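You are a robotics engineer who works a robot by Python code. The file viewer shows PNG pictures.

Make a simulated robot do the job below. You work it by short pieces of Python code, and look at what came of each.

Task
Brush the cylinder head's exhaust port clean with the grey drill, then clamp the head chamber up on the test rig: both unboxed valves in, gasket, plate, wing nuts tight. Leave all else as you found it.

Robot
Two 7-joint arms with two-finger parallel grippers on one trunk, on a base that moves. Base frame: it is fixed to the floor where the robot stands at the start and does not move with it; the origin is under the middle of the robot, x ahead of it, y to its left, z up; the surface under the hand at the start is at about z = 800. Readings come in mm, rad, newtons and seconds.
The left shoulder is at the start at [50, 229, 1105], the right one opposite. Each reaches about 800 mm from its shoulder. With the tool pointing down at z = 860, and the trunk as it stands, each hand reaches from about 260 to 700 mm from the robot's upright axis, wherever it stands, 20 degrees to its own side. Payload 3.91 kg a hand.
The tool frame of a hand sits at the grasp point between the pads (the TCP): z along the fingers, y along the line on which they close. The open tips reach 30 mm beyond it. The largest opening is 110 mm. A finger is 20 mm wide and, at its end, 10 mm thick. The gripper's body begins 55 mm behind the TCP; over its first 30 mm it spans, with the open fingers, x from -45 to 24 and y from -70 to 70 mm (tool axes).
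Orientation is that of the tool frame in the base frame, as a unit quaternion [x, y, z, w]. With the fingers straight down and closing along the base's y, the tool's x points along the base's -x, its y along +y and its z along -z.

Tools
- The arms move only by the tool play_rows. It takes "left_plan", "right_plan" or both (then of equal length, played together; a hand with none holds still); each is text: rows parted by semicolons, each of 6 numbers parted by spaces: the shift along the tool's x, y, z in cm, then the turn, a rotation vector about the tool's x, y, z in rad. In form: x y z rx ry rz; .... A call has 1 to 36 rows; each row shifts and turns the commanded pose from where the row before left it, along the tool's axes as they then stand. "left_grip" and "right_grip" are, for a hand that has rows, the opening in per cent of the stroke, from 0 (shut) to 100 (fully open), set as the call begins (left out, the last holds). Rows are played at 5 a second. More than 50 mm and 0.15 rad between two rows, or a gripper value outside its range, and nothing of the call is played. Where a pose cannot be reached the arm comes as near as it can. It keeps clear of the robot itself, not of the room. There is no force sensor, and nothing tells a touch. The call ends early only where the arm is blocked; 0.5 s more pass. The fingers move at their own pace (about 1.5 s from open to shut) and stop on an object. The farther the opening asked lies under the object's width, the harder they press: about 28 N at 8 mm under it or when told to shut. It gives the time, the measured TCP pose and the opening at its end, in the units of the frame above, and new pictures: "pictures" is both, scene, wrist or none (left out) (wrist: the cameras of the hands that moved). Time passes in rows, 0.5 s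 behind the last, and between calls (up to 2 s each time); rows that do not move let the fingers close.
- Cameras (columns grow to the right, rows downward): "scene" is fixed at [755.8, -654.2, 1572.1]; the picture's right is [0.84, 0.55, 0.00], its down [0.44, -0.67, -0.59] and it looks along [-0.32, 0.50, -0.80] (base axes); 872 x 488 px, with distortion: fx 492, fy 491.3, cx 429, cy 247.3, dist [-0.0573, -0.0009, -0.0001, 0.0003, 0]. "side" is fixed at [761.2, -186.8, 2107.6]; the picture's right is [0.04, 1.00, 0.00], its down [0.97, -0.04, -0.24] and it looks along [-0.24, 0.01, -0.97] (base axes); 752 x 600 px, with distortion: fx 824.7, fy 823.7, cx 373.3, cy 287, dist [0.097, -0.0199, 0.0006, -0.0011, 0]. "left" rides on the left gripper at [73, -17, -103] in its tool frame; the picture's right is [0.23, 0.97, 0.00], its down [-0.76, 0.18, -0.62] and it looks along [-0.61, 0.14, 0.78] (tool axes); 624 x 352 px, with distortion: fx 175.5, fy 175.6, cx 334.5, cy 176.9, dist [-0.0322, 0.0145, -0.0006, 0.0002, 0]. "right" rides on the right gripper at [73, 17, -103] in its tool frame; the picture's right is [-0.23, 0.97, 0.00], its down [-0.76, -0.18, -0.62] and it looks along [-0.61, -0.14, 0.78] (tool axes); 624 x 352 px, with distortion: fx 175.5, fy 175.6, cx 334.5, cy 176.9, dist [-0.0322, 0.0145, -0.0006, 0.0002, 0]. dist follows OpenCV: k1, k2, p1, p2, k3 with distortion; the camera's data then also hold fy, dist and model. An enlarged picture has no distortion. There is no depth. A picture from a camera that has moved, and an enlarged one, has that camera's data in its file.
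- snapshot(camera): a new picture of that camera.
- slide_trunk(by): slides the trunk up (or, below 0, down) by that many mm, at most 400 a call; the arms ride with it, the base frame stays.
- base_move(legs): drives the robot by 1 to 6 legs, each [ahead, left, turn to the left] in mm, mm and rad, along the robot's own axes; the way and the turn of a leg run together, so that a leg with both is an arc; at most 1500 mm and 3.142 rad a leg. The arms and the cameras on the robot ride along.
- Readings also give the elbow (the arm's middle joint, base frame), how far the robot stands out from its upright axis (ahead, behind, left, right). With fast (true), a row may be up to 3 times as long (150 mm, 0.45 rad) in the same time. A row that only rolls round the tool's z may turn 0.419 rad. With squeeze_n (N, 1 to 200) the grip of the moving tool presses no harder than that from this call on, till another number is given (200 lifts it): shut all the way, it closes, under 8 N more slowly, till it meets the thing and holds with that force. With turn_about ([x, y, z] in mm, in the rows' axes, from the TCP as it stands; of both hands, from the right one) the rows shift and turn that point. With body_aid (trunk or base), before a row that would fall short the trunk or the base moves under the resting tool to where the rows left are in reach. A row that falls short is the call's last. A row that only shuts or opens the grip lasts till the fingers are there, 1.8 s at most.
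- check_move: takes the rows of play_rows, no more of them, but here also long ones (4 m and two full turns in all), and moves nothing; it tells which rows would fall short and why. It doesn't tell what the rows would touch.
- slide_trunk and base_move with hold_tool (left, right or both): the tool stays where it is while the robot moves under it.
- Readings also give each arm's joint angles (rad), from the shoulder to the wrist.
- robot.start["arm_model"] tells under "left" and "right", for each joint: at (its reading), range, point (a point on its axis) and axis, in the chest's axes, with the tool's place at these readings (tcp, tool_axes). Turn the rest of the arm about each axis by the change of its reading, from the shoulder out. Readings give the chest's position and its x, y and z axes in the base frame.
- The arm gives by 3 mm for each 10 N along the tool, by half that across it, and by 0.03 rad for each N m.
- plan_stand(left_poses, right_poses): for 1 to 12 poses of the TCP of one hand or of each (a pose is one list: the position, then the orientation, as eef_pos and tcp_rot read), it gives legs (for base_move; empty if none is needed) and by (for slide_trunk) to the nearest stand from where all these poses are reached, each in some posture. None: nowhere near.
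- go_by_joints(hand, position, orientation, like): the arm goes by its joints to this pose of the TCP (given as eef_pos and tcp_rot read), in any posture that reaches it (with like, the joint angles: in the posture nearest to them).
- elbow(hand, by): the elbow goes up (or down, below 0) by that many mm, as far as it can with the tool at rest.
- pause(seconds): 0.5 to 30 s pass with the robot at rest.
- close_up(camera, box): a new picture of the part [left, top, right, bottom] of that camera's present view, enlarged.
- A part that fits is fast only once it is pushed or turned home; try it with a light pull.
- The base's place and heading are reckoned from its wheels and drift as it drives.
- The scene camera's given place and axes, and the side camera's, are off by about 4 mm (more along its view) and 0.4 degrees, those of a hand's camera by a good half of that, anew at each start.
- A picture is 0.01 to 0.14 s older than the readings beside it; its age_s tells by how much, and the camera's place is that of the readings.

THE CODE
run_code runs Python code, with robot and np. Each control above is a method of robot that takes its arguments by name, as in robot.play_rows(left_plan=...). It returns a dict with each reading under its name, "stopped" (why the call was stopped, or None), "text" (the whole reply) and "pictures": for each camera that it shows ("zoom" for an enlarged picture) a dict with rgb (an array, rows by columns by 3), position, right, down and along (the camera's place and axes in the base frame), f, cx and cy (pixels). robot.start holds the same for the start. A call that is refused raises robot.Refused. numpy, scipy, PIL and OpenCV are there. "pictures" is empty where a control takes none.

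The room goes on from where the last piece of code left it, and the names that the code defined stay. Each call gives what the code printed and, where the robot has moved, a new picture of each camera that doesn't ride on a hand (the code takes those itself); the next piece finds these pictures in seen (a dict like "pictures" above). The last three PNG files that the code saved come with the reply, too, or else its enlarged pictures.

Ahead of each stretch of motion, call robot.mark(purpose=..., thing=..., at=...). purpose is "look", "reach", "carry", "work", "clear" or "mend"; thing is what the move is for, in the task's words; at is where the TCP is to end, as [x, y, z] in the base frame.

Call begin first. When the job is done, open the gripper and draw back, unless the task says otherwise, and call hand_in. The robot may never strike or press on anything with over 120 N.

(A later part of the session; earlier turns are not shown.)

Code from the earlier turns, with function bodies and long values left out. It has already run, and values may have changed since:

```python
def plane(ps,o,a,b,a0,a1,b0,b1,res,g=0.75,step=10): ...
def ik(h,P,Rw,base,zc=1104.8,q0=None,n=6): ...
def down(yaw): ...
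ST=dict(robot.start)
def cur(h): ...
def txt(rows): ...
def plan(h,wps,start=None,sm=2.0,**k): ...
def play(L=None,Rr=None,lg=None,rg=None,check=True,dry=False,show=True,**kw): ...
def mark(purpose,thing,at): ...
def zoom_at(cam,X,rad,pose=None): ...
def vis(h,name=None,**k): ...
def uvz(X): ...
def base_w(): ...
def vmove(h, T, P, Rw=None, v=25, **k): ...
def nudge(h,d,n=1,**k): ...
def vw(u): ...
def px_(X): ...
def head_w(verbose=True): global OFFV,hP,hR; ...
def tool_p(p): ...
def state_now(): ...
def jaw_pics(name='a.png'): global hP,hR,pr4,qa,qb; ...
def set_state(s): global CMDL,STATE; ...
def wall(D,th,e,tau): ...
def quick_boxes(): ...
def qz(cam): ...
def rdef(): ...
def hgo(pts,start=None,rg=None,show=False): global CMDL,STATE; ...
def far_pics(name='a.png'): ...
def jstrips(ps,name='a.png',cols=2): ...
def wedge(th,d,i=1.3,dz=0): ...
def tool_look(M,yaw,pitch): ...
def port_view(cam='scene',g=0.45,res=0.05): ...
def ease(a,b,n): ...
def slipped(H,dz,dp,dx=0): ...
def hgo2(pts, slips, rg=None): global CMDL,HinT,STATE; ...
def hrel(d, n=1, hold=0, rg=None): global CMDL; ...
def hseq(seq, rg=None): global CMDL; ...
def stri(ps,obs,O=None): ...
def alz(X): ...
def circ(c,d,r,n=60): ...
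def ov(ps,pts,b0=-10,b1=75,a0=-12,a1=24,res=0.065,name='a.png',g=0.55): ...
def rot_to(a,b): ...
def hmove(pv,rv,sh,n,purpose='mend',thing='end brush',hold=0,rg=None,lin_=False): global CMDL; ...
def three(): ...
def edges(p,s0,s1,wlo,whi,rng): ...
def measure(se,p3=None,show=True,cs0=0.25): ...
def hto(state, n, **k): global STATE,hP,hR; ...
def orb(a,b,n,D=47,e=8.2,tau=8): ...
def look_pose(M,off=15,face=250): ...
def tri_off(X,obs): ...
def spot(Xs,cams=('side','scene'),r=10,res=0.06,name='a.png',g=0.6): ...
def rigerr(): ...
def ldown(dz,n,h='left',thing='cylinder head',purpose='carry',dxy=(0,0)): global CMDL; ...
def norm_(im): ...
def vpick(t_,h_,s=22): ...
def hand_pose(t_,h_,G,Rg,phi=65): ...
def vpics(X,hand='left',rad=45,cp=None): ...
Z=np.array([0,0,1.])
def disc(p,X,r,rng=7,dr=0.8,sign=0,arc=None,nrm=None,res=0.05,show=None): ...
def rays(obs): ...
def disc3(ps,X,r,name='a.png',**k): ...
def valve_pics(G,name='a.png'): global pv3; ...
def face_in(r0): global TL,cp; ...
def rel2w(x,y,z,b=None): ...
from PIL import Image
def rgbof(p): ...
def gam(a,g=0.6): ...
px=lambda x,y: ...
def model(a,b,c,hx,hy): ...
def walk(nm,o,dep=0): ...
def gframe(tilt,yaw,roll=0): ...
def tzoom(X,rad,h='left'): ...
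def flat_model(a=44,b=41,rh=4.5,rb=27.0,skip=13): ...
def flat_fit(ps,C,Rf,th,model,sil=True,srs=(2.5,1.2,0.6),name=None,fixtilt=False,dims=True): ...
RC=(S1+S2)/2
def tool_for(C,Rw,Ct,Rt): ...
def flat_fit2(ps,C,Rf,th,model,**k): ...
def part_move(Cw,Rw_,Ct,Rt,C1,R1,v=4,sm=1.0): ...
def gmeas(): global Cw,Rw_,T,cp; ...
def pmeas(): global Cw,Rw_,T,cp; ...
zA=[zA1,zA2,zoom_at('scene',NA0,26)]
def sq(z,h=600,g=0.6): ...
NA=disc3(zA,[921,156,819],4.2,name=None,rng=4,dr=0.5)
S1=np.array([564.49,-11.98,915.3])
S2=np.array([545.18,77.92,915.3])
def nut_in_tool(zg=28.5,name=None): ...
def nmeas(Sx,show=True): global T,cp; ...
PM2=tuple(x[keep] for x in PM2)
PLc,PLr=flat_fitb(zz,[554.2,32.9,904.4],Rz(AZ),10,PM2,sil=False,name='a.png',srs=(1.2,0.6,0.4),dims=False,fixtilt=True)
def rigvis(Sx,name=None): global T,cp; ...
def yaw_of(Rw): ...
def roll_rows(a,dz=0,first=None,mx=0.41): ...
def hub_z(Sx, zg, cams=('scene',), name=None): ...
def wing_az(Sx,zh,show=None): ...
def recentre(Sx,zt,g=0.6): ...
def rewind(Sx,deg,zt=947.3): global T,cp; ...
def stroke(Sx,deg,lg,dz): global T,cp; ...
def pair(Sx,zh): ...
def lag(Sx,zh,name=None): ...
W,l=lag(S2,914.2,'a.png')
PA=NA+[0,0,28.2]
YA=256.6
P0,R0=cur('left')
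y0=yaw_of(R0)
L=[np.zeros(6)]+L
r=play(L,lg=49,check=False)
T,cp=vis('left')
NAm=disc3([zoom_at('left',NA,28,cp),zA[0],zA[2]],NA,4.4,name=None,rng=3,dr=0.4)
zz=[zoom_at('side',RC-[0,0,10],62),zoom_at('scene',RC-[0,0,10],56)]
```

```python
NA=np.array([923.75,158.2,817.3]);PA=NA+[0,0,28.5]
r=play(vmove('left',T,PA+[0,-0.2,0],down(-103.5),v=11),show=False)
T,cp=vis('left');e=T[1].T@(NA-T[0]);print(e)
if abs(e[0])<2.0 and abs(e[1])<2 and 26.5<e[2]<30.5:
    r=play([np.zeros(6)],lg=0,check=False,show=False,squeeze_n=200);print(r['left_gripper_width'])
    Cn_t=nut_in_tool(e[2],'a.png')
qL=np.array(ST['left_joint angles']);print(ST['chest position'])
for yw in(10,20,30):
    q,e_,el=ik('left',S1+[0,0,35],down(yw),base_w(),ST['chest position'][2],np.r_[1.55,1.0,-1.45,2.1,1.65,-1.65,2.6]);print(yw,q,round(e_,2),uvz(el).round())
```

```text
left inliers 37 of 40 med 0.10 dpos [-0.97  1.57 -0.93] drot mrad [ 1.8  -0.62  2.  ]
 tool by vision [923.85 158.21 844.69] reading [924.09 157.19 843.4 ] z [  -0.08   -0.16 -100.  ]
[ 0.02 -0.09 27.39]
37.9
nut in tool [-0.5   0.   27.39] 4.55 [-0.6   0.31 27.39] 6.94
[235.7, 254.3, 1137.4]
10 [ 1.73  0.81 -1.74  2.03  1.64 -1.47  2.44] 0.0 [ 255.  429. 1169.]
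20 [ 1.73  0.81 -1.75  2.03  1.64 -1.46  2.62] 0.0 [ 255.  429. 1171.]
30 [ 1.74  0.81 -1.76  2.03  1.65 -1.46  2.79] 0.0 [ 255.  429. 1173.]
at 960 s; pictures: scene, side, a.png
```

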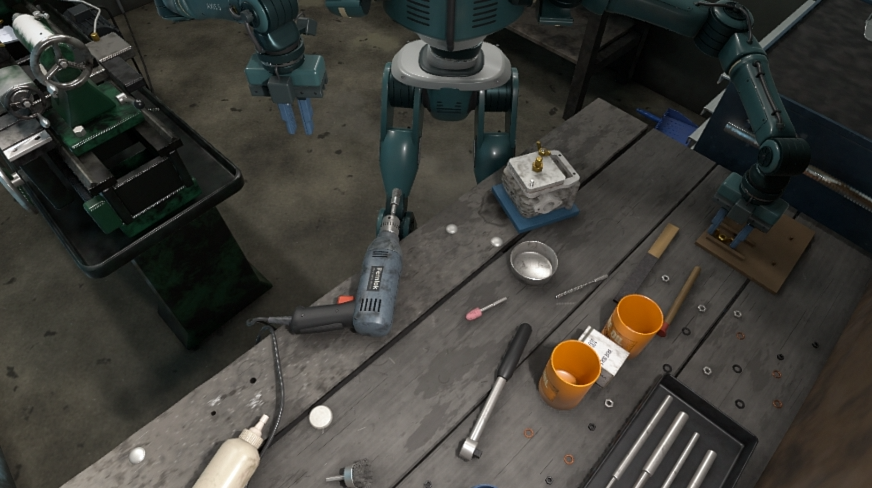

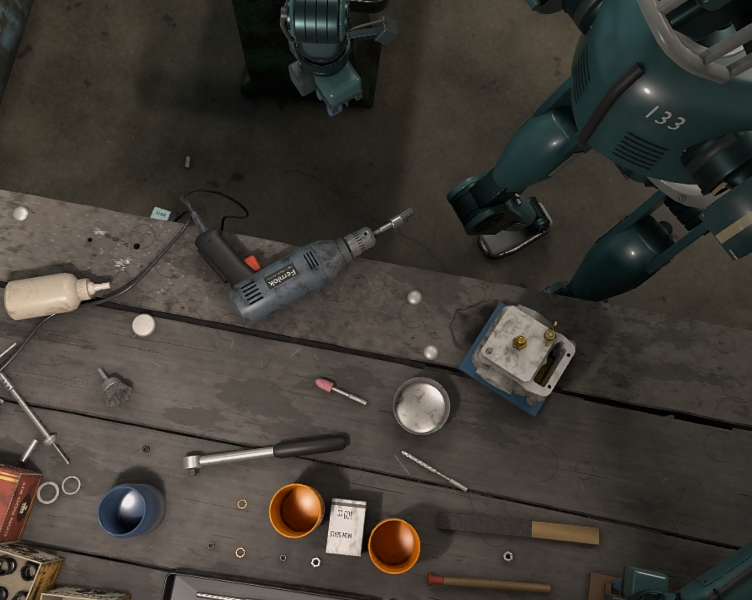

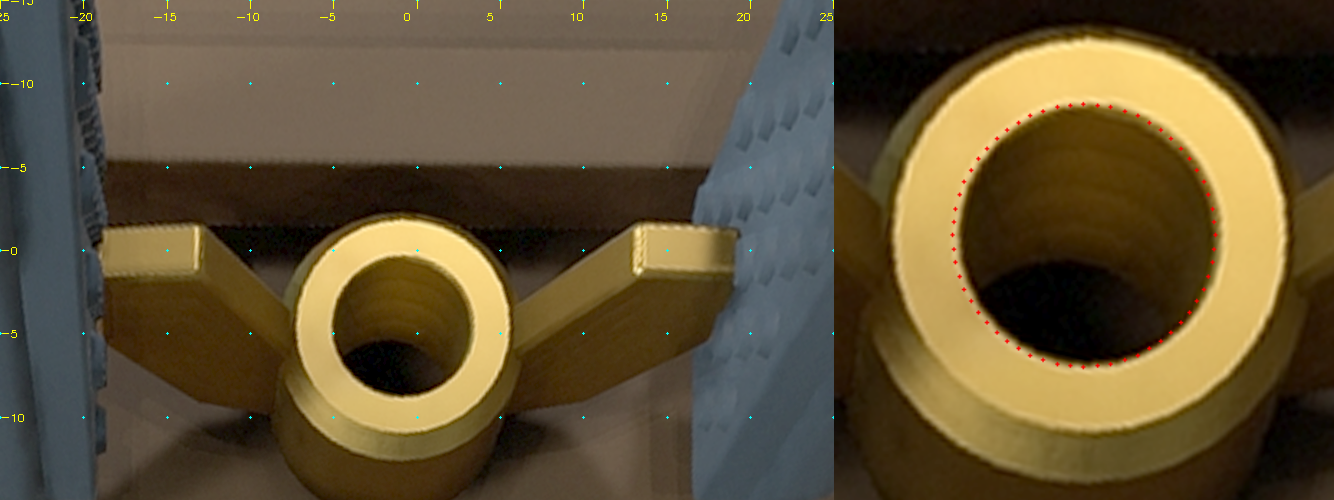

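```python
Cn_t=np.array([-0.35,0.1,27.3]);yw=26
Ph=S1+[0,0,46.5]-down(yw)@np.r_[Cn_t[:2],0];P0,R0=cur('left')
L=plan('left',[(P0+[0,0,28],None,16),(P0+[-25,-12,85],down(-92),30),(Ph+[45,15,32],down(yw-12),36),(Ph+[0,0,12],down(yw),20),(Ph,down(yw),10)],w=0.145)
print(len(L));mark('carry','wing nut',S1+[0,0,31])
r=play(L)
bot=nmeas(S1)
```

```text
23
t 965.1 stopped: None
  left [563.88 -11.52 960.6 ] yaw 25.9 z [   0.53    0.34 -100.  ] w 37.9 q [ 1.4   0.79 -1.31  2.03  1.52 -1.75  2.73]
  right [ 216.67 -228.82 1059.4 ] yaw -60.6 z [   0.    0. -100.] w 18.4 q [ 1.78  0.95 -1.45  1.89  1.78 -1.8   0.97]
left inliers 56 of 66 med 0.07 dpos [-1.26 -0.26  0.1 ] drot mrad [-0.2   0.57  3.59]
 tool by vision [563.36 -12.55 961.88] reading [563.88 -11.52 960.6 ] z [   0.9     0.32 -100.  ]
nut in tool [-0.29  0.13 27.3 ] 4.42 [-0.87  0.22 27.3 ] 7.02
nut bottom - stud [-0.59 -0.2   9.28] | turn room [5.585, -0.175] q7 2.728
at 965 s; pictures: scene, side, a.png
```

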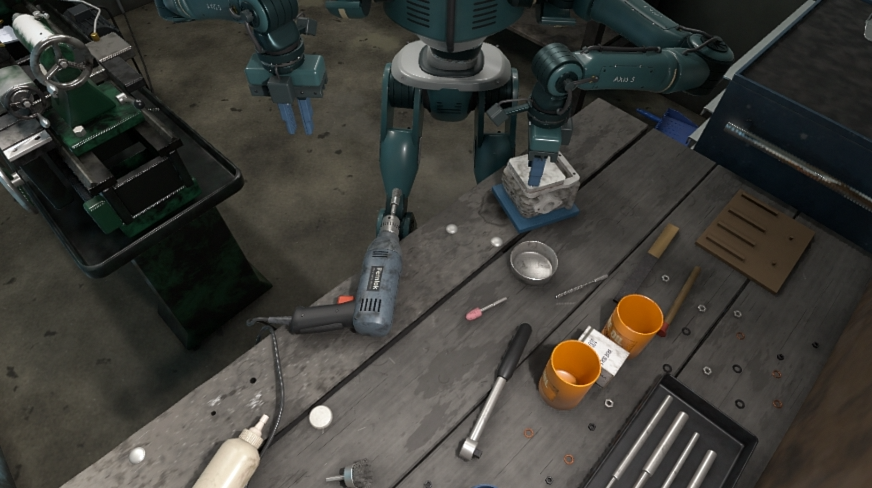

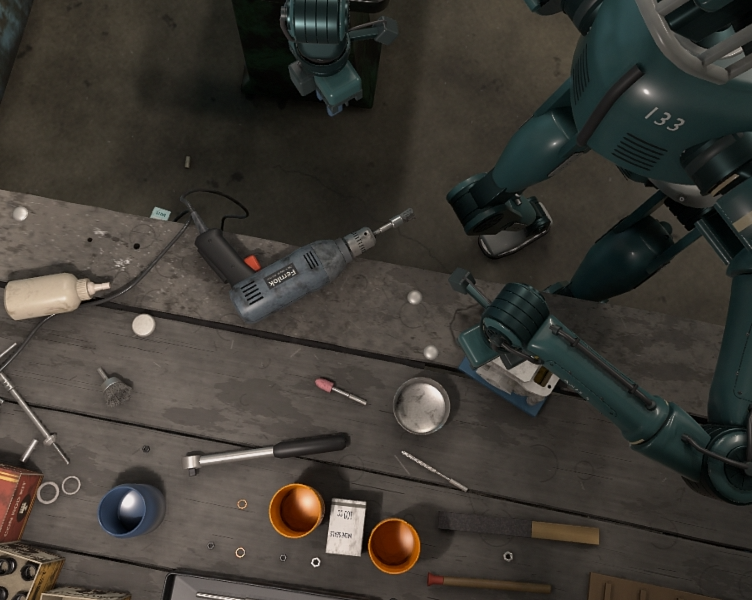

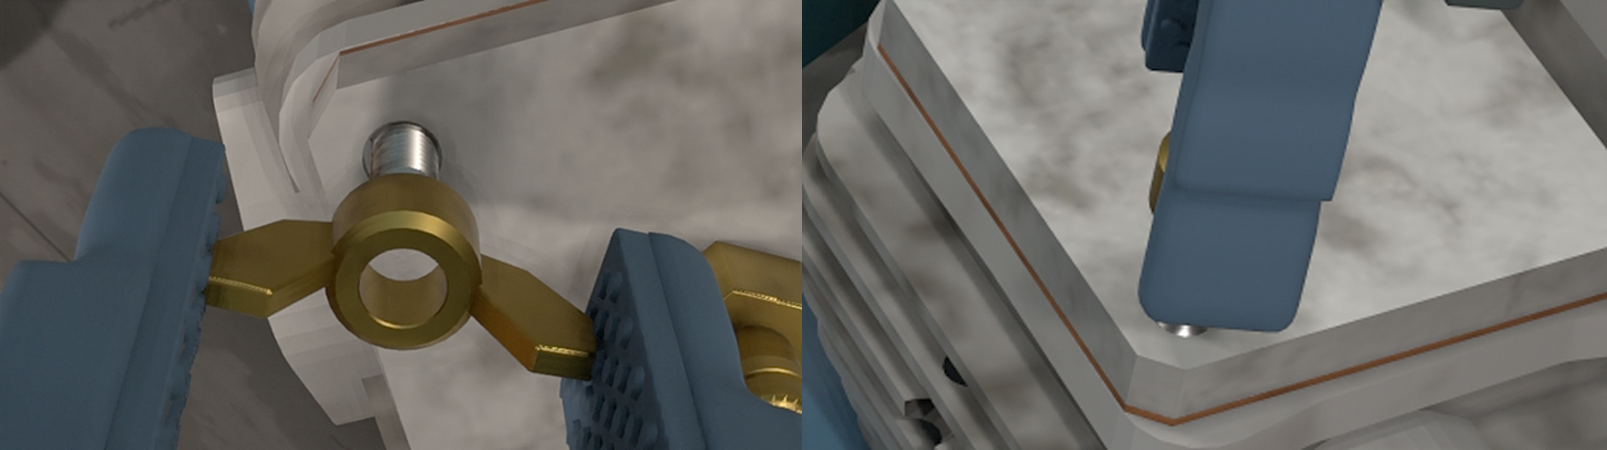

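```python
r=nudge('left',[0.3,0.1,-7.5],3,show=False)
bot=nmeas(S1,False);d=(S1-bot)[:2]
if np.linalg.norm(d)<1.3:
    dz=-6.2-(bot-S1)[2];Rw=cur('left')[1]
    rows=[np.r_[Rw.T@np.array(v)/10,0,0,0] for v in(np.r_[d*0.6,-1.2],[0,0,(dz+1.2)/3],[0,0,(dz+1.2)/3],[0,0,(dz+1.2)/3])]
    r=play(rows,check=False,show=False);bot=nmeas(S1)
```

```text
left inliers 56 of 66 med 0.10 dpos [ 0.9  -1.33 -0.03] drot mrad [-0.24 -0.19  2.67]
 tool by vision [563.66 -12.   954.5 ] reading [563.94 -10.42 954.2 ] z [   0.86    0.26 -100.  ]
nut in tool [-0.36  0.14 27.3 ] 4.39 [-0.84  0.23 27.3 ] 7.02
nut bottom - stud [-0.25  0.37  1.9 ] | turn room [5.585, -0.175] q7 2.724
left inliers 45 of 54 med 0.07 dpos [-1.1  -0.53  0.76] drot mrad [ 1.19 -0.76  3.15]
 tool by vision [563.85 -12.14 946.  ] reading [563.9  -12.32 946.1 ] z [   0.93    0.21 -100.  ]
nut in tool [-0.29  0.11 27.3 ] 4.32 [-0.48  0.12 27.3 ] 6.79
nut bottom - stud [-0.08  0.14 -6.6 ] | turn room [5.585, -0.175] q7 2.723
at 967 s; pictures: scene, side, a.png
```

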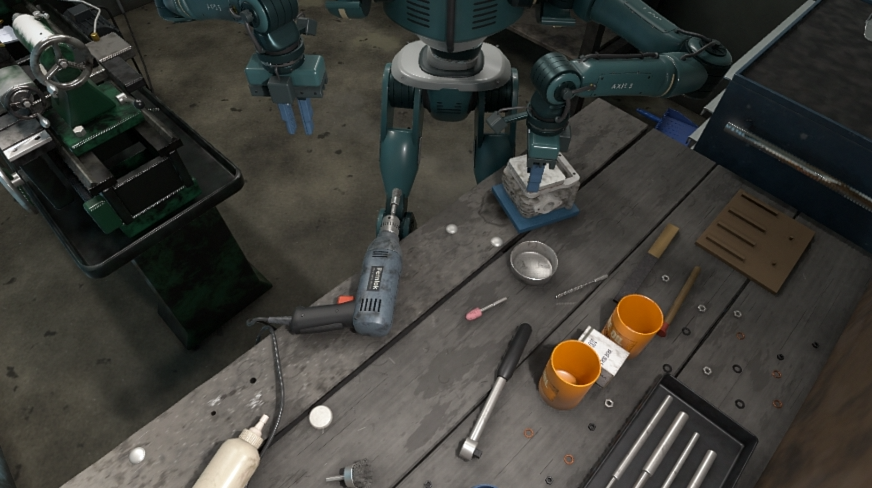

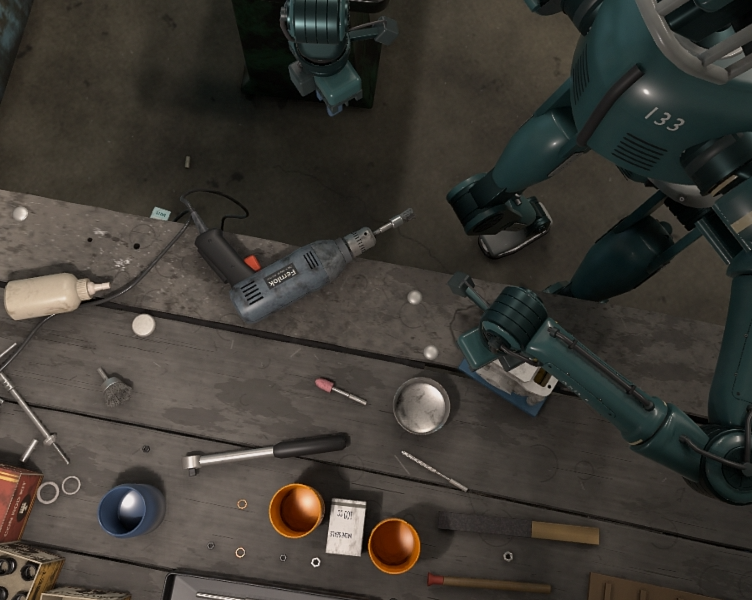

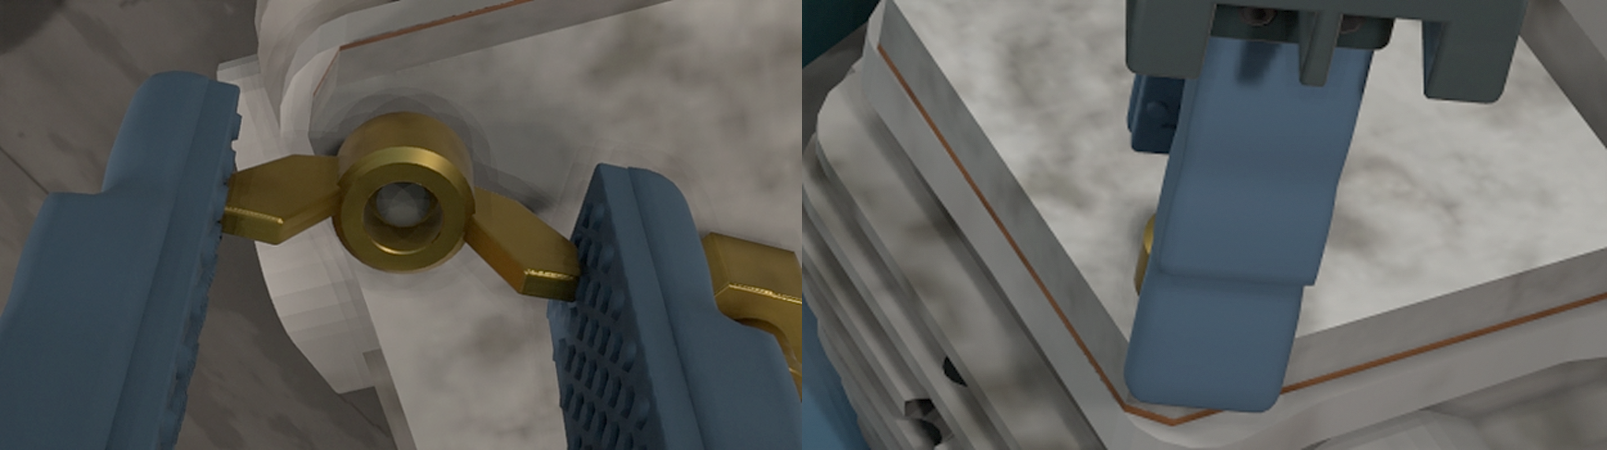

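```python
mark('work','wing nut',S1+[0,0,30])
rows=roll_rows(np.radians(314),dz=1.1);rows[0][2]+=0.06;rows[1][2]+=0.04
r=play(rows)
T,cp=vis('left');print('tool-stud',T[0]-S1)
W,l=lag(S1,917.5);h2=hub_z(S1,917.0,('scene','left'),'a.png')
Image.fromarray(plane([zoom_at('scene',S1-[0,0,5],20)],S1,-Z,[0.96,0.28,0],-20,24,-25,25,0.05,g=0.7,step=5)).save('b.png')
```

```text
t 970.5 stopped: None
  left [563.14 -10.44 944.6 ] yaw 71.7 z [   0.4   -0.2 -100. ] w 37.9 q [ 1.41  0.81 -1.41  2.04  1.49 -1.66 -2.76]
  right [ 216.47 -228.83 1059.4 ] yaw -60.6 z [   0.    0. -100.] w 18.4 q [ 1.77  0.95 -1.46  1.9   1.77 -1.79  0.97]
left inliers 68 of 76 med 0.12 dpos [ 2.01 -0.86  2.14] drot mrad [-1.11  0.66  3.48]
 tool by vision [564.2  -12.09 944.88] reading [563.14 -10.44 944.6 ] z [   0.48   -0.26 -100.  ]
tool-stud [-0.29 -0.11 29.58]
  wing az 162.5 lag 0.5
  hub top 917.58 lateral 0.10 r 6.75
  hub top 918.21 lateral 0.19 r 6.82
at 970 s; pictures: scene, side, a.png, b.png
```

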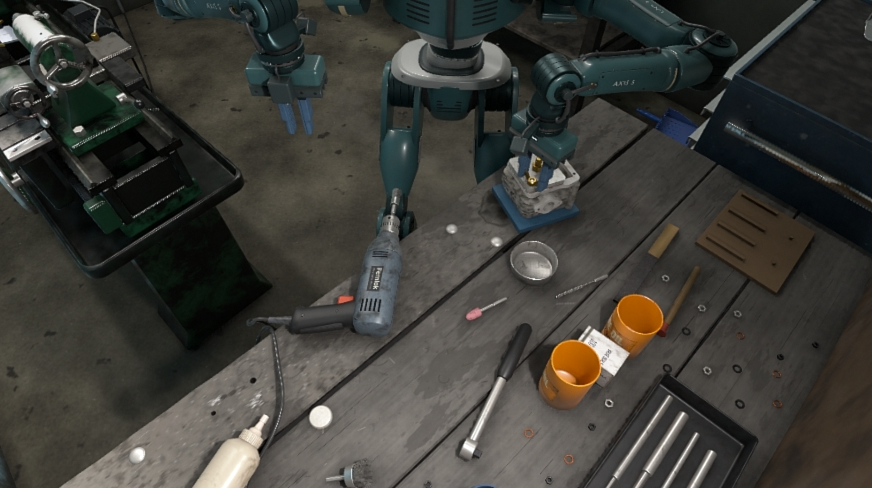

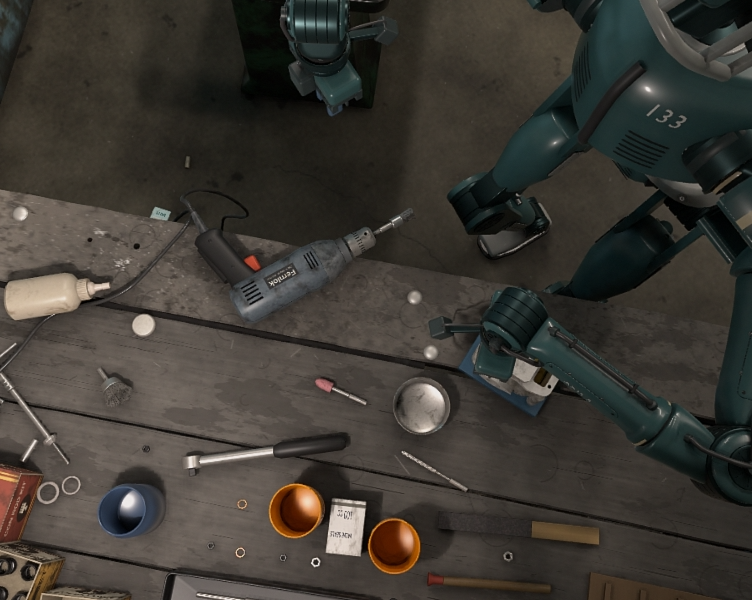

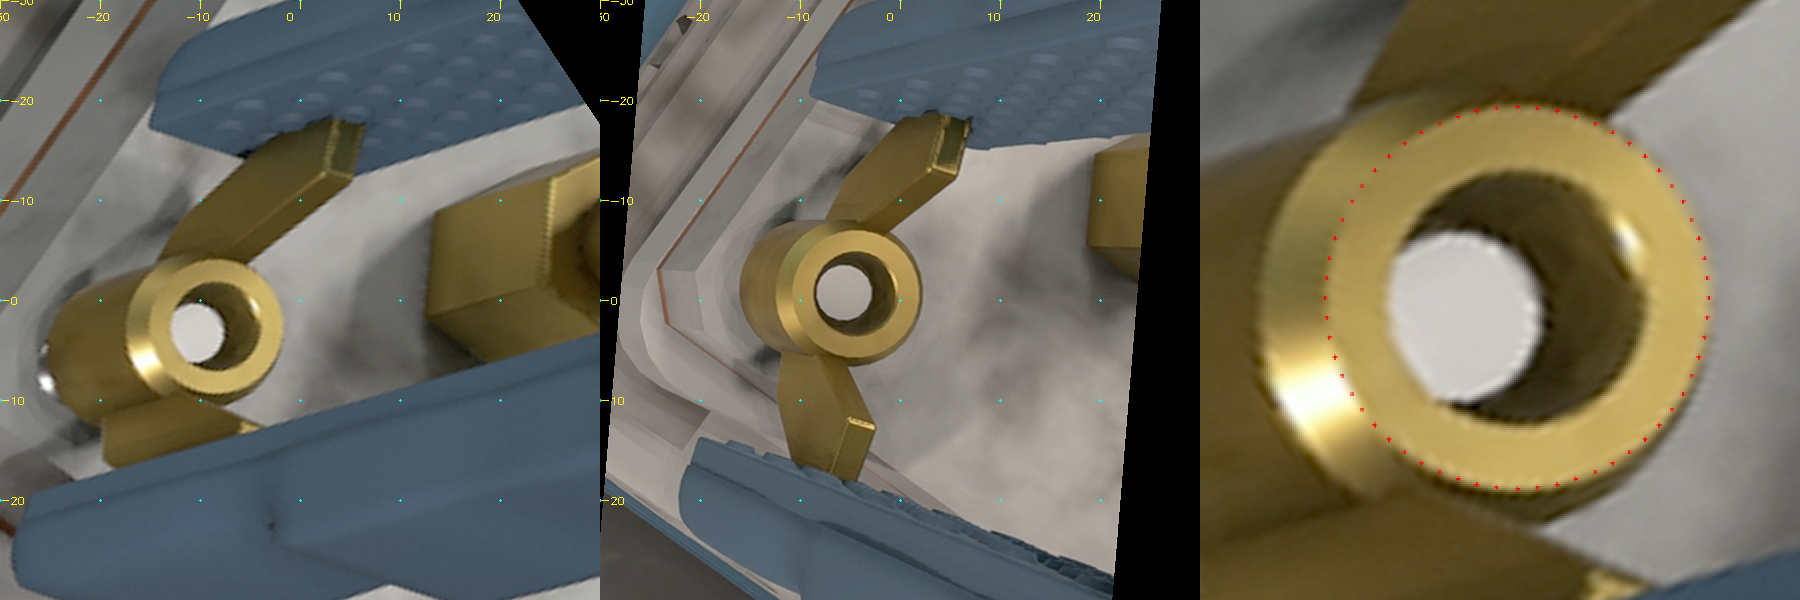

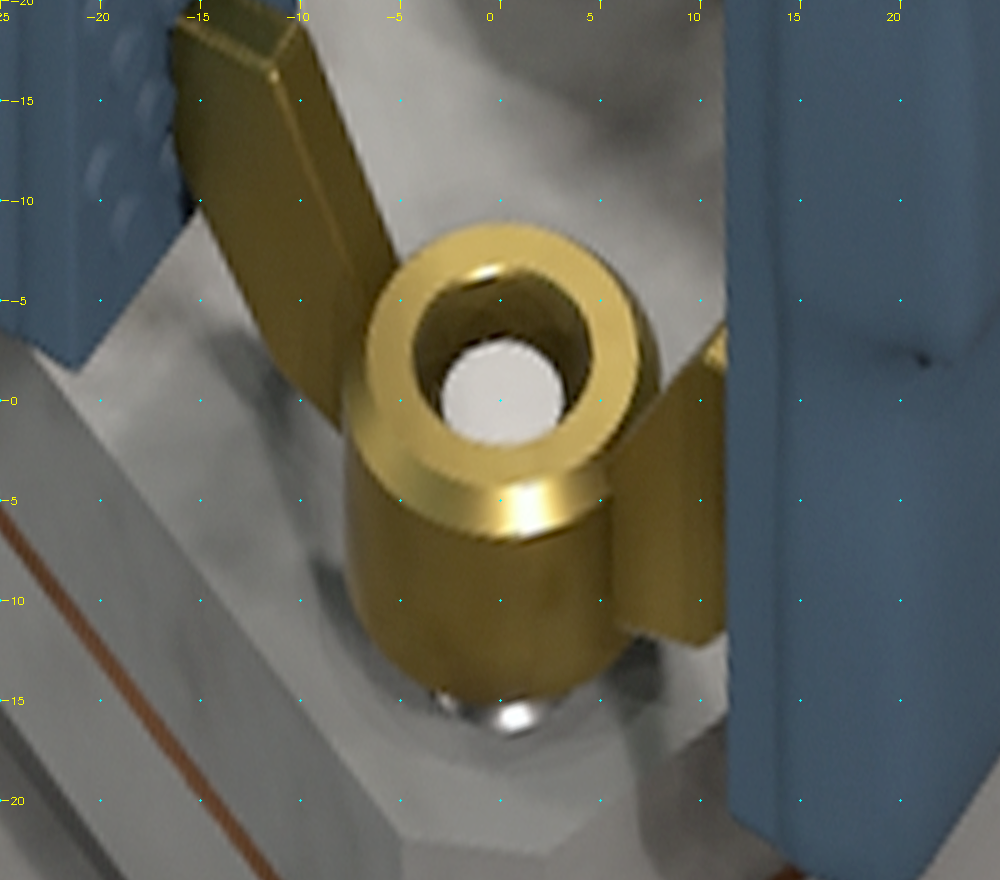

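```python
pair(S1,918.0)
W,l=lag(S1,916.2);h2=hub_z(S1,915.7,('scene',))
if abs(h2-915.7)<0.2 and abs(l)<3:
    pair(S1,916.1)
    W,l=lag(S1,914.3,'a.png');h2=hub_z(S1,913.85,('scene',))
Image.fromarray(plane([zoom_at('scene',S1-[0,0,5],20)],S1,-Z,[0.96,0.28,0],-20,24,-25,25,0.05,g=0.7,step=5)).save('b.png')
```

```text
Traceback (most recent call last):
  File "code465", line 1, in <module>
    pair(S1,918.0)
    ~~~~^^^^^^^^^^
  File "code456", line 13, in pair
    rewind(Sx,245);stroke(Sx,245,26,0.3)
    ~~~~~~^^^^^^^^
  File "code456", line 5, in rewind
    r=play([np.zeros(6)]+roll_rows(-np.radians(deg),first=[0,0,zt-T[0][2]]),lg=48,show=False)
  File "code20", line 59, in play
    r=upd(robot.play_rows(**args,**kw),show and i+36>=n)
          ~~~~~~~~~~~~~~~^^^^^^^^^^^^^
Refused: row 2 steps farther than a row can; nothing moved
at 970 s; pictures: scene, side
```

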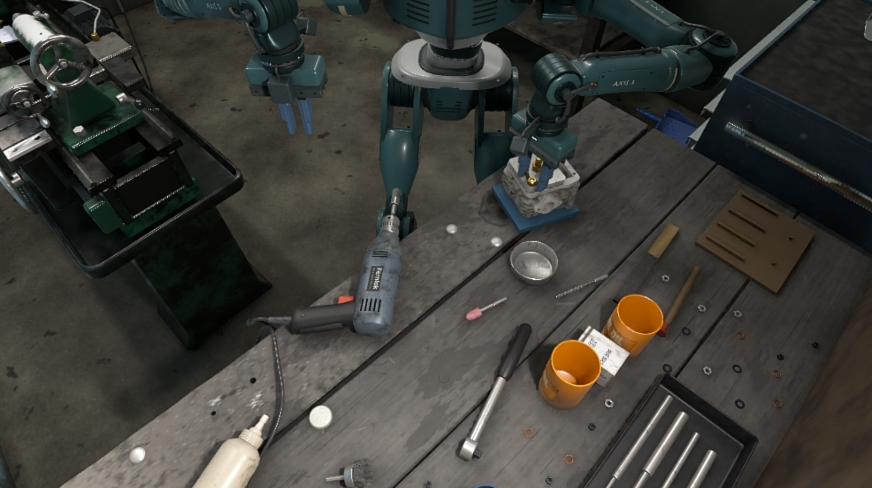

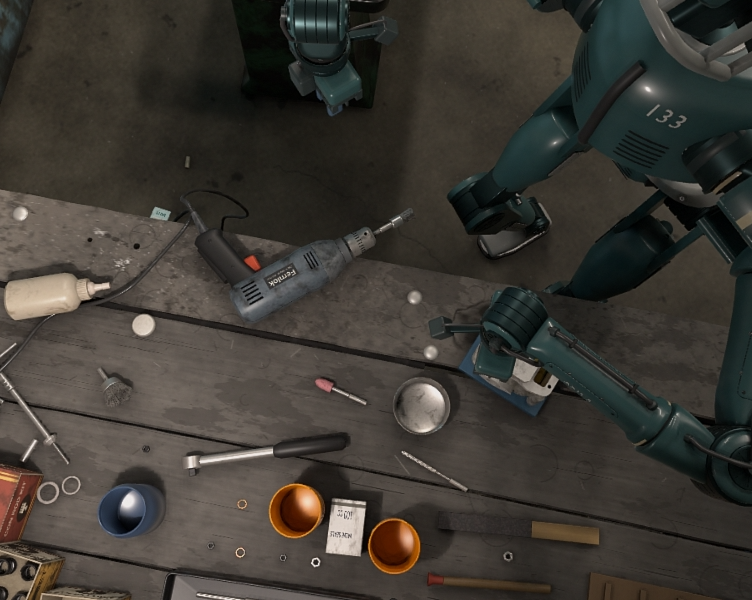

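```python
def rewind(Sx,deg,zt=947.3):
    global T,cp
    rows=roll_rows(-np.radians(deg));dz=zt-T[0][2];n=max(1,int(np.ceil(abs(dz)/0.8)))
    for k in range(n): rows[k][2]-=dz/n/10
    r=play([np.zeros(6)]+rows,lg=48,show=False)
    T,cp=vis('left');print('  rewound: tool-stud',(T[0]-Sx).round(2),'q7',ST['left_joint angles'][6],r['stopped'])
    assert np.linalg.norm((T[0]-Sx)[:2])<2.3
def pair(Sx,zh,z1=947.3):
    rewind(Sx,245,z1);stroke(Sx,245,26,0.3)
    W=wing_az(Sx,zh-0.6);y0=yaw_of(T[1]);back=(W-90-y0)%180+180;print('  wing',W,'back',back);assert 300<back<325
    rewind(Sx,back,947.8);stroke(Sx,back,0 if zh>917 else 30,1.0)
pair(S1,918.0,947.9)
W,l=lag(S1,916.2);h2=hub_z(S1,915.7,('scene',))
if abs(h2-915.7)<0.2 and abs(l)<3:
    pair(S1,916.1)
    W,l=lag(S1,914.3,'a.png');h2=hub_z(S1,913.85,('scene',))
Image.fromarray(plane([zoom_at('scene',S1-[0,0,5],20)],S1,-Z,[0.96,0.28,0],-20,24,-25,25,0.05,g=0.7,step=5)).save('b.png')
```

```text
left inliers 129 of 139 med 0.08 dpos [1.23 0.69 0.14] drot mrad [ 0.39  2.13 -7.77]
 tool by vision [564.47 -11.18 947.88] reading [563.52  -9.93 948.  ] z [   0.12    0.11 -100.  ]
  rewound: tool-stud [-0.02  0.8  32.58] q7 1.524 None
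left inliers 71 of 77 med 0.10 dpos [ 1.48 -0.25 -0.18] drot mrad [-1.63 -0.52 11.68]
 tool by vision [564.47 -12.49 947.05] reading [563.95 -10.72 946.4 ] z [   0.33   -0.26 -100.  ]
  turned: t 977.2 tool-stud [-0.02 -0.51 31.75] yaw 72.4 q7 -2.758 w 26.2 None
  wing 119.0 back 316.60119526195734
left inliers 45 of 52 med 0.10 dpos [-1.09 -0.75  0.54] drot mrad [  2.37  -1.04 -11.35]
 tool by vision [563.32 -11.62 947.76] reading [563.45 -10.83 948.4 ] z [   0.74    0.42 -100.  ]
  rewound: tool-stud [-1.17  0.36 32.46] q7 2.773 None
left inliers 67 of 75 med 0.12 dpos [ 1.4  -0.97  0.08] drot mrad [-1.32  0.18  8.35]
 tool by vision [564.26 -12.23 946.93] reading [564.24 -10.41 946.9 ] z [   0.17   -0.08 -100.  ]
  turned: t 984.8 tool-stud [-0.23 -0.25 31.63] yaw 72.3 q7 -2.754 w 37.9 None
  wing az 162.0 lag -0.3
  hub top 915.73 lateral 0.10 r 6.76
left inliers 123 of 130 med 0.08 dpos [1.43 0.63 0.61] drot mrad [-0.08  0.62 -5.44]
 tool by vision [564.05 -11.27 947.11] reading [564.03 -10.11 946.7 ] z [   0.57    0.45 -100.  ]
  rewound: tool-stud [-0.44  0.71 31.81] q7 1.524 None
left inliers 74 of 79 med 0.10 dpos [ 1.24 -1.25  0.13] drot mrad [-0.02 -0.02  8.56]
 tool by vision [563.74 -11.93 947.66] reading [562.65 -10.86 947.4 ] z [   0.77   -0.16 -100.  ]
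  turned: t 991.7 tool-stud [-0.75  0.05 32.36] yaw 72.3 q7 -2.751 w 26.4 None
  wing 119.0 back 316.6770782435548
left inliers 42 of 47 med 0.09 dpos [ 1.55 -0.32 -0.01] drot mrad [-0.26 -2.12  1.42]
 tool by vision [563.74 -11.96 946.77] reading [563.37 -11.34 946.8 ] z [   0.91    0.33 -100.  ]
  rewound: tool-stud [-0.75  0.02 31.47] q7 2.779 None
left inliers 69 of 76 med 0.12 dpos [ 2.39 -0.36 -0.76] drot mrad [-0.11 -0.4   5.08]
 tool by vision [564.35 -11.93 945.94] reading [564.03 -10.21 946.2 ] z [   0.21   -0.02 -100.  ]
  turned: t 999.9 tool-stud [-0.14  0.05 30.64] yaw 72.1 q7 -2.754 w 38.1 None
  wing az 162.5 lag 0.4
  hub top 913.86 lateral 0.07 r 6.77
at 1000 s; pictures: scene, side, a.png, b.png
```

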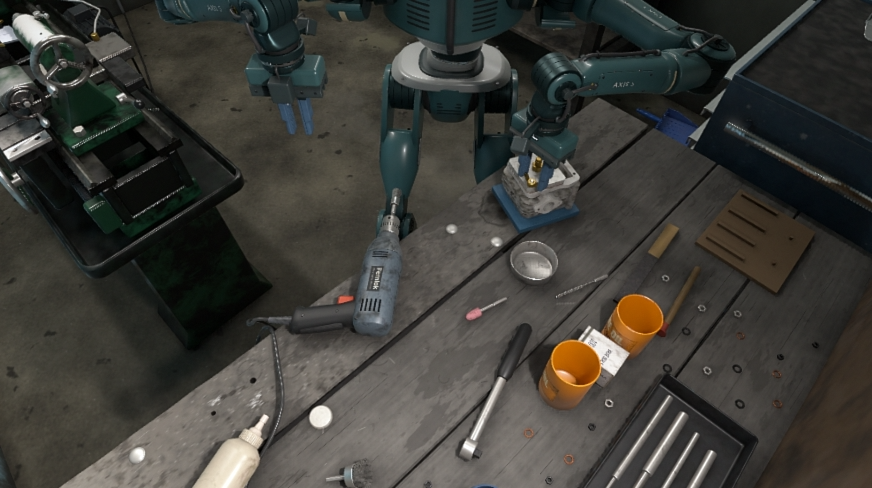

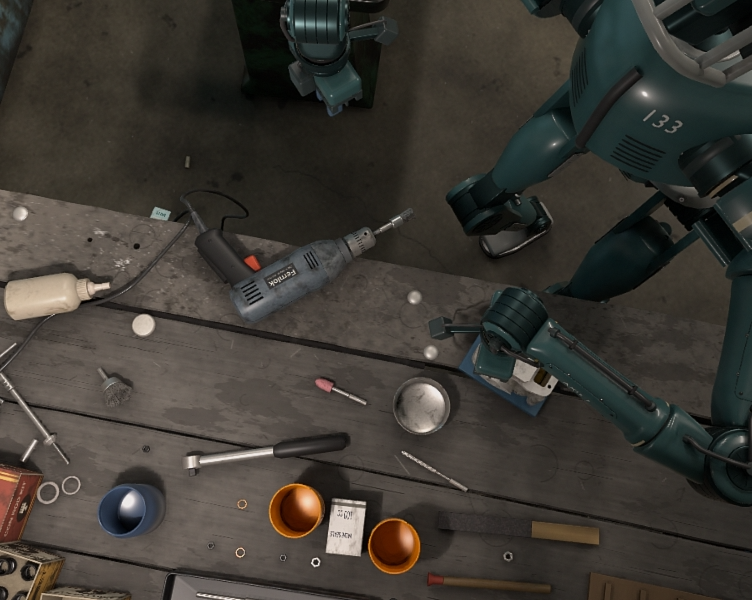

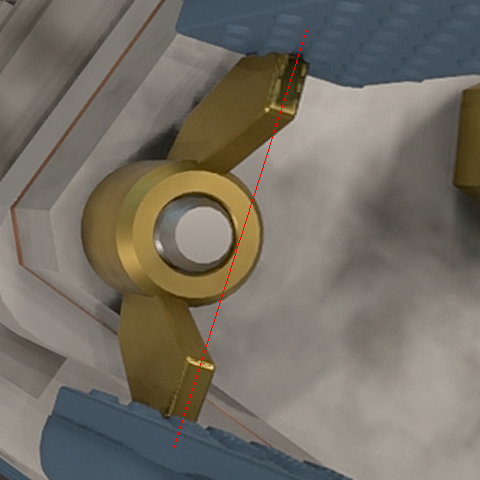

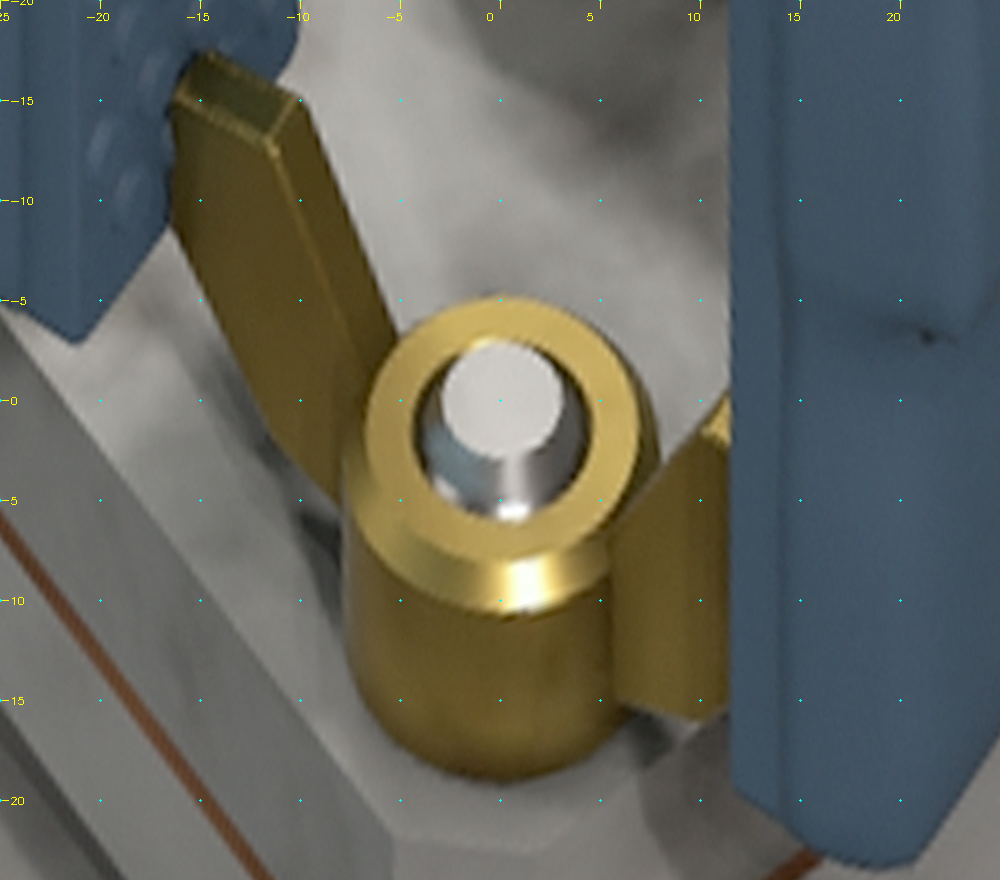

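```python
rewind(S1,180,947.0);y0=yaw_of(cur('left')[1]);q0=ST['left_joint angles'][6]
stroke(S1,75,30,0.1);tot=75
W,l=lag(S1,914.2,'a.png');print('short',(yaw_of(cur('left')[1])-(y0-tot)+180)%360-180)
while l<3 and tot<180:
    r=play(roll_rows(np.radians(35)),show=False);tot+=35;T,cp=vis('left');print(tot,ST['left_joint angles'][6],ST['left_gripper_width'],r['stopped'],'short',(yaw_of(cur('left')[1])-(y0-tot)+180)%360-180)
    W,l=lag(S1,914.1,'a.png')
h2=hub_z(S1,913.6,('scene',))
Image.fromarray(np.hstack([sq(zoom_at('left',S1,28,cp),450,0.7),sq(zoom_at('scene',S1-[0,0,5],26),450,0.7)])).save('b.png')
```

```text
left inliers 38 of 45 med 0.12 dpos [1.47 2.23 0.99] drot mrad [-0.42 -0.69  2.5 ]
 tool by vision [564.98 -10.22 946.4 ] reading [563.92  -9.82 948.  ] z [   0.48   -0.05 -100.  ]
  rewound: tool-stud [ 0.49  1.76 31.1 ] q7 0.393 None
left inliers 92 of 101 med 0.06 dpos [ 1.09 -0.78  0.97] drot mrad [ 2.15 -0.22  6.03]
 tool by vision [565.84 -12.11 947.12] reading [564.75 -10.69 947.5 ] z [   0.5    -0.15 -100.  ]
  turned: t 1004.5 tool-stud [ 1.35 -0.13 31.82] yaw 177.3 q7 -0.916 w 38.2 None
  wing az 89.0 lag 1.7
short -0.13899824679879202
left inliers 121 of 125 med 0.08 dpos [1.76 0.68 0.62] drot mrad [ 0.53  1.75 17.31]
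 tool by vision [564.62 -12.36 947.09] reading [563.85 -10.82 947.2 ] z [   0.44   -0.44 -100.  ]
110 -1.518 38.2 None short 0.27462367572161384
  wing az 57.5 lag 4.1
  hub top 913.66 lateral 0.08 r 6.76
at 1005 s; pictures: scene, side, a.png, b.png
```

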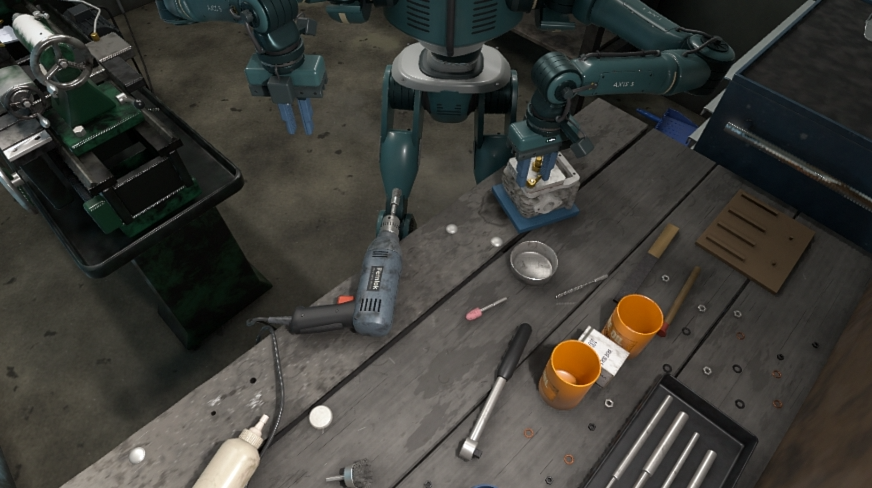

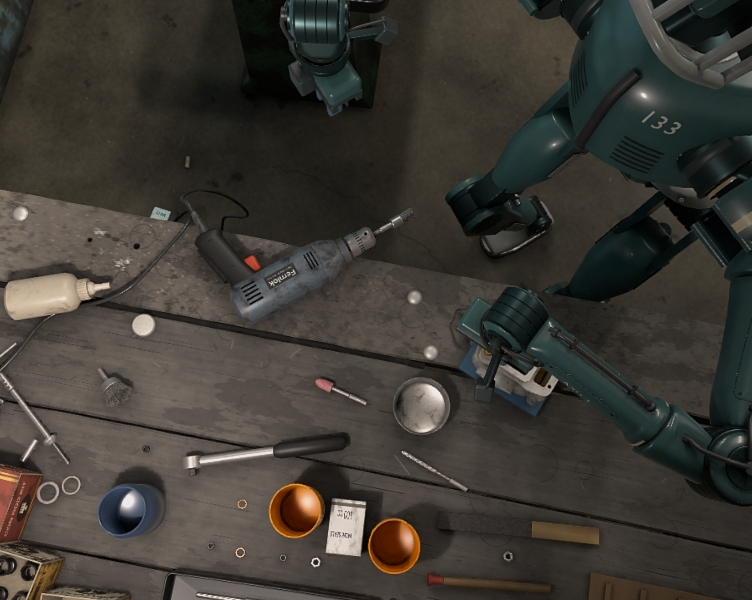

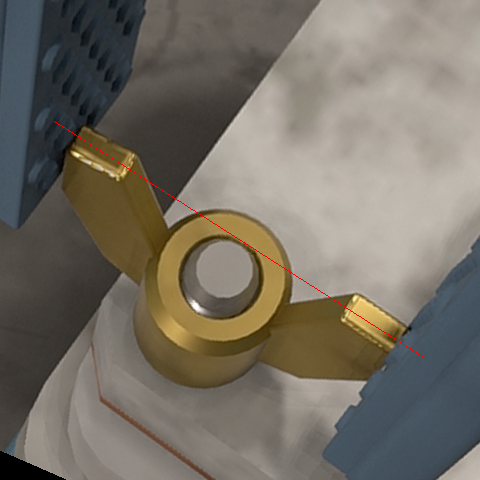

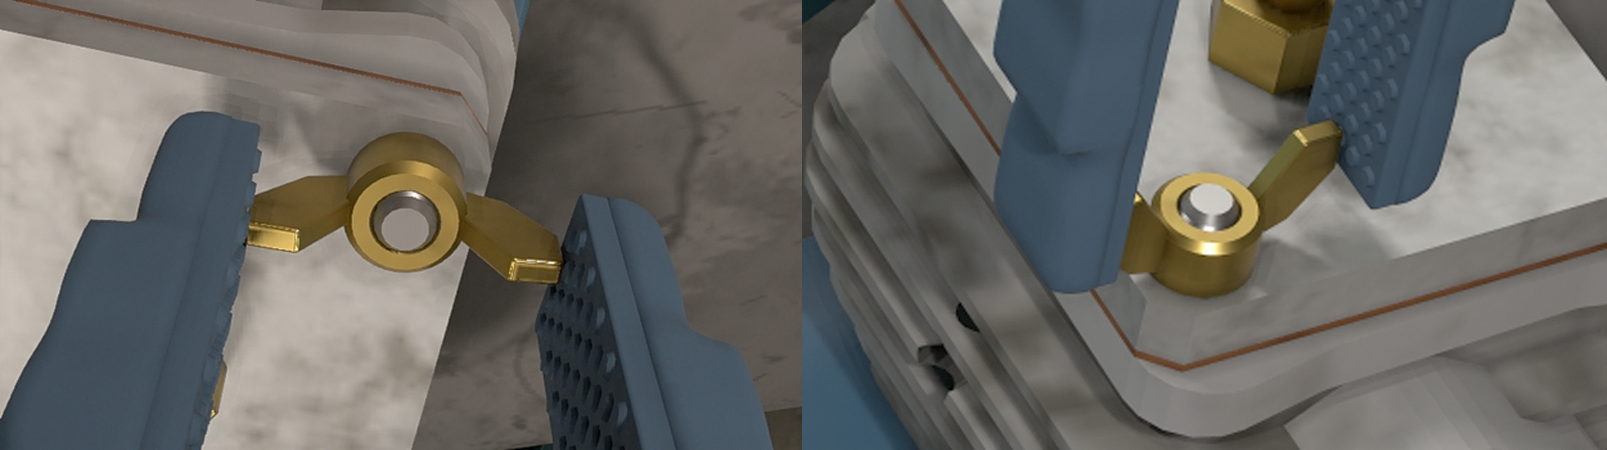

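```python
log=[(110,57.5,4.1)]
while tot<180:
    r=play(roll_rows(np.radians(22)),show=False);tot+=22;T,cp=vis('left');print(tot,ST['left_joint angles'][6],ST['left_gripper_width'],r['stopped'],'short',(yaw_of(cur('left')[1])-(y0-tot)+180)%360-180,'vis short',(yaw_of(T[1])-(y0-tot)+180)%360-180)
    W,l=lag(S1,914.1,'a.png');log.append((tot,W,l))
    if l-log[-2][2]>8 or l>16 or r['stopped']: break
h2=hub_z(S1,913.6,('scene',))
Image.fromarray(np.hstack([sq(zoom_at('left',S1,28,cp),450,0.7),sq(zoom_at('scene',S1-[0,0,5],26),450,0.7)])).save('b.png')
```

```text
left inliers 117 of 125 med 0.08 dpos [ 1.79 -0.15  0.13] drot mrad [-0.59 -2.13 16.61]
 tool by vision [564.03 -11.85 946.98] reading [563.46 -11.03 947.4 ] z [   0.6     0.09 -100.  ]
132 -1.915 34.7 None short -0.31320489684594577 vis short 0.4988951367163281
  wing az 57.5 lag 26.9
  hub top 913.65 lateral 0.08 r 6.76
at 1006 s; pictures: scene, side, a.png, b.png
```

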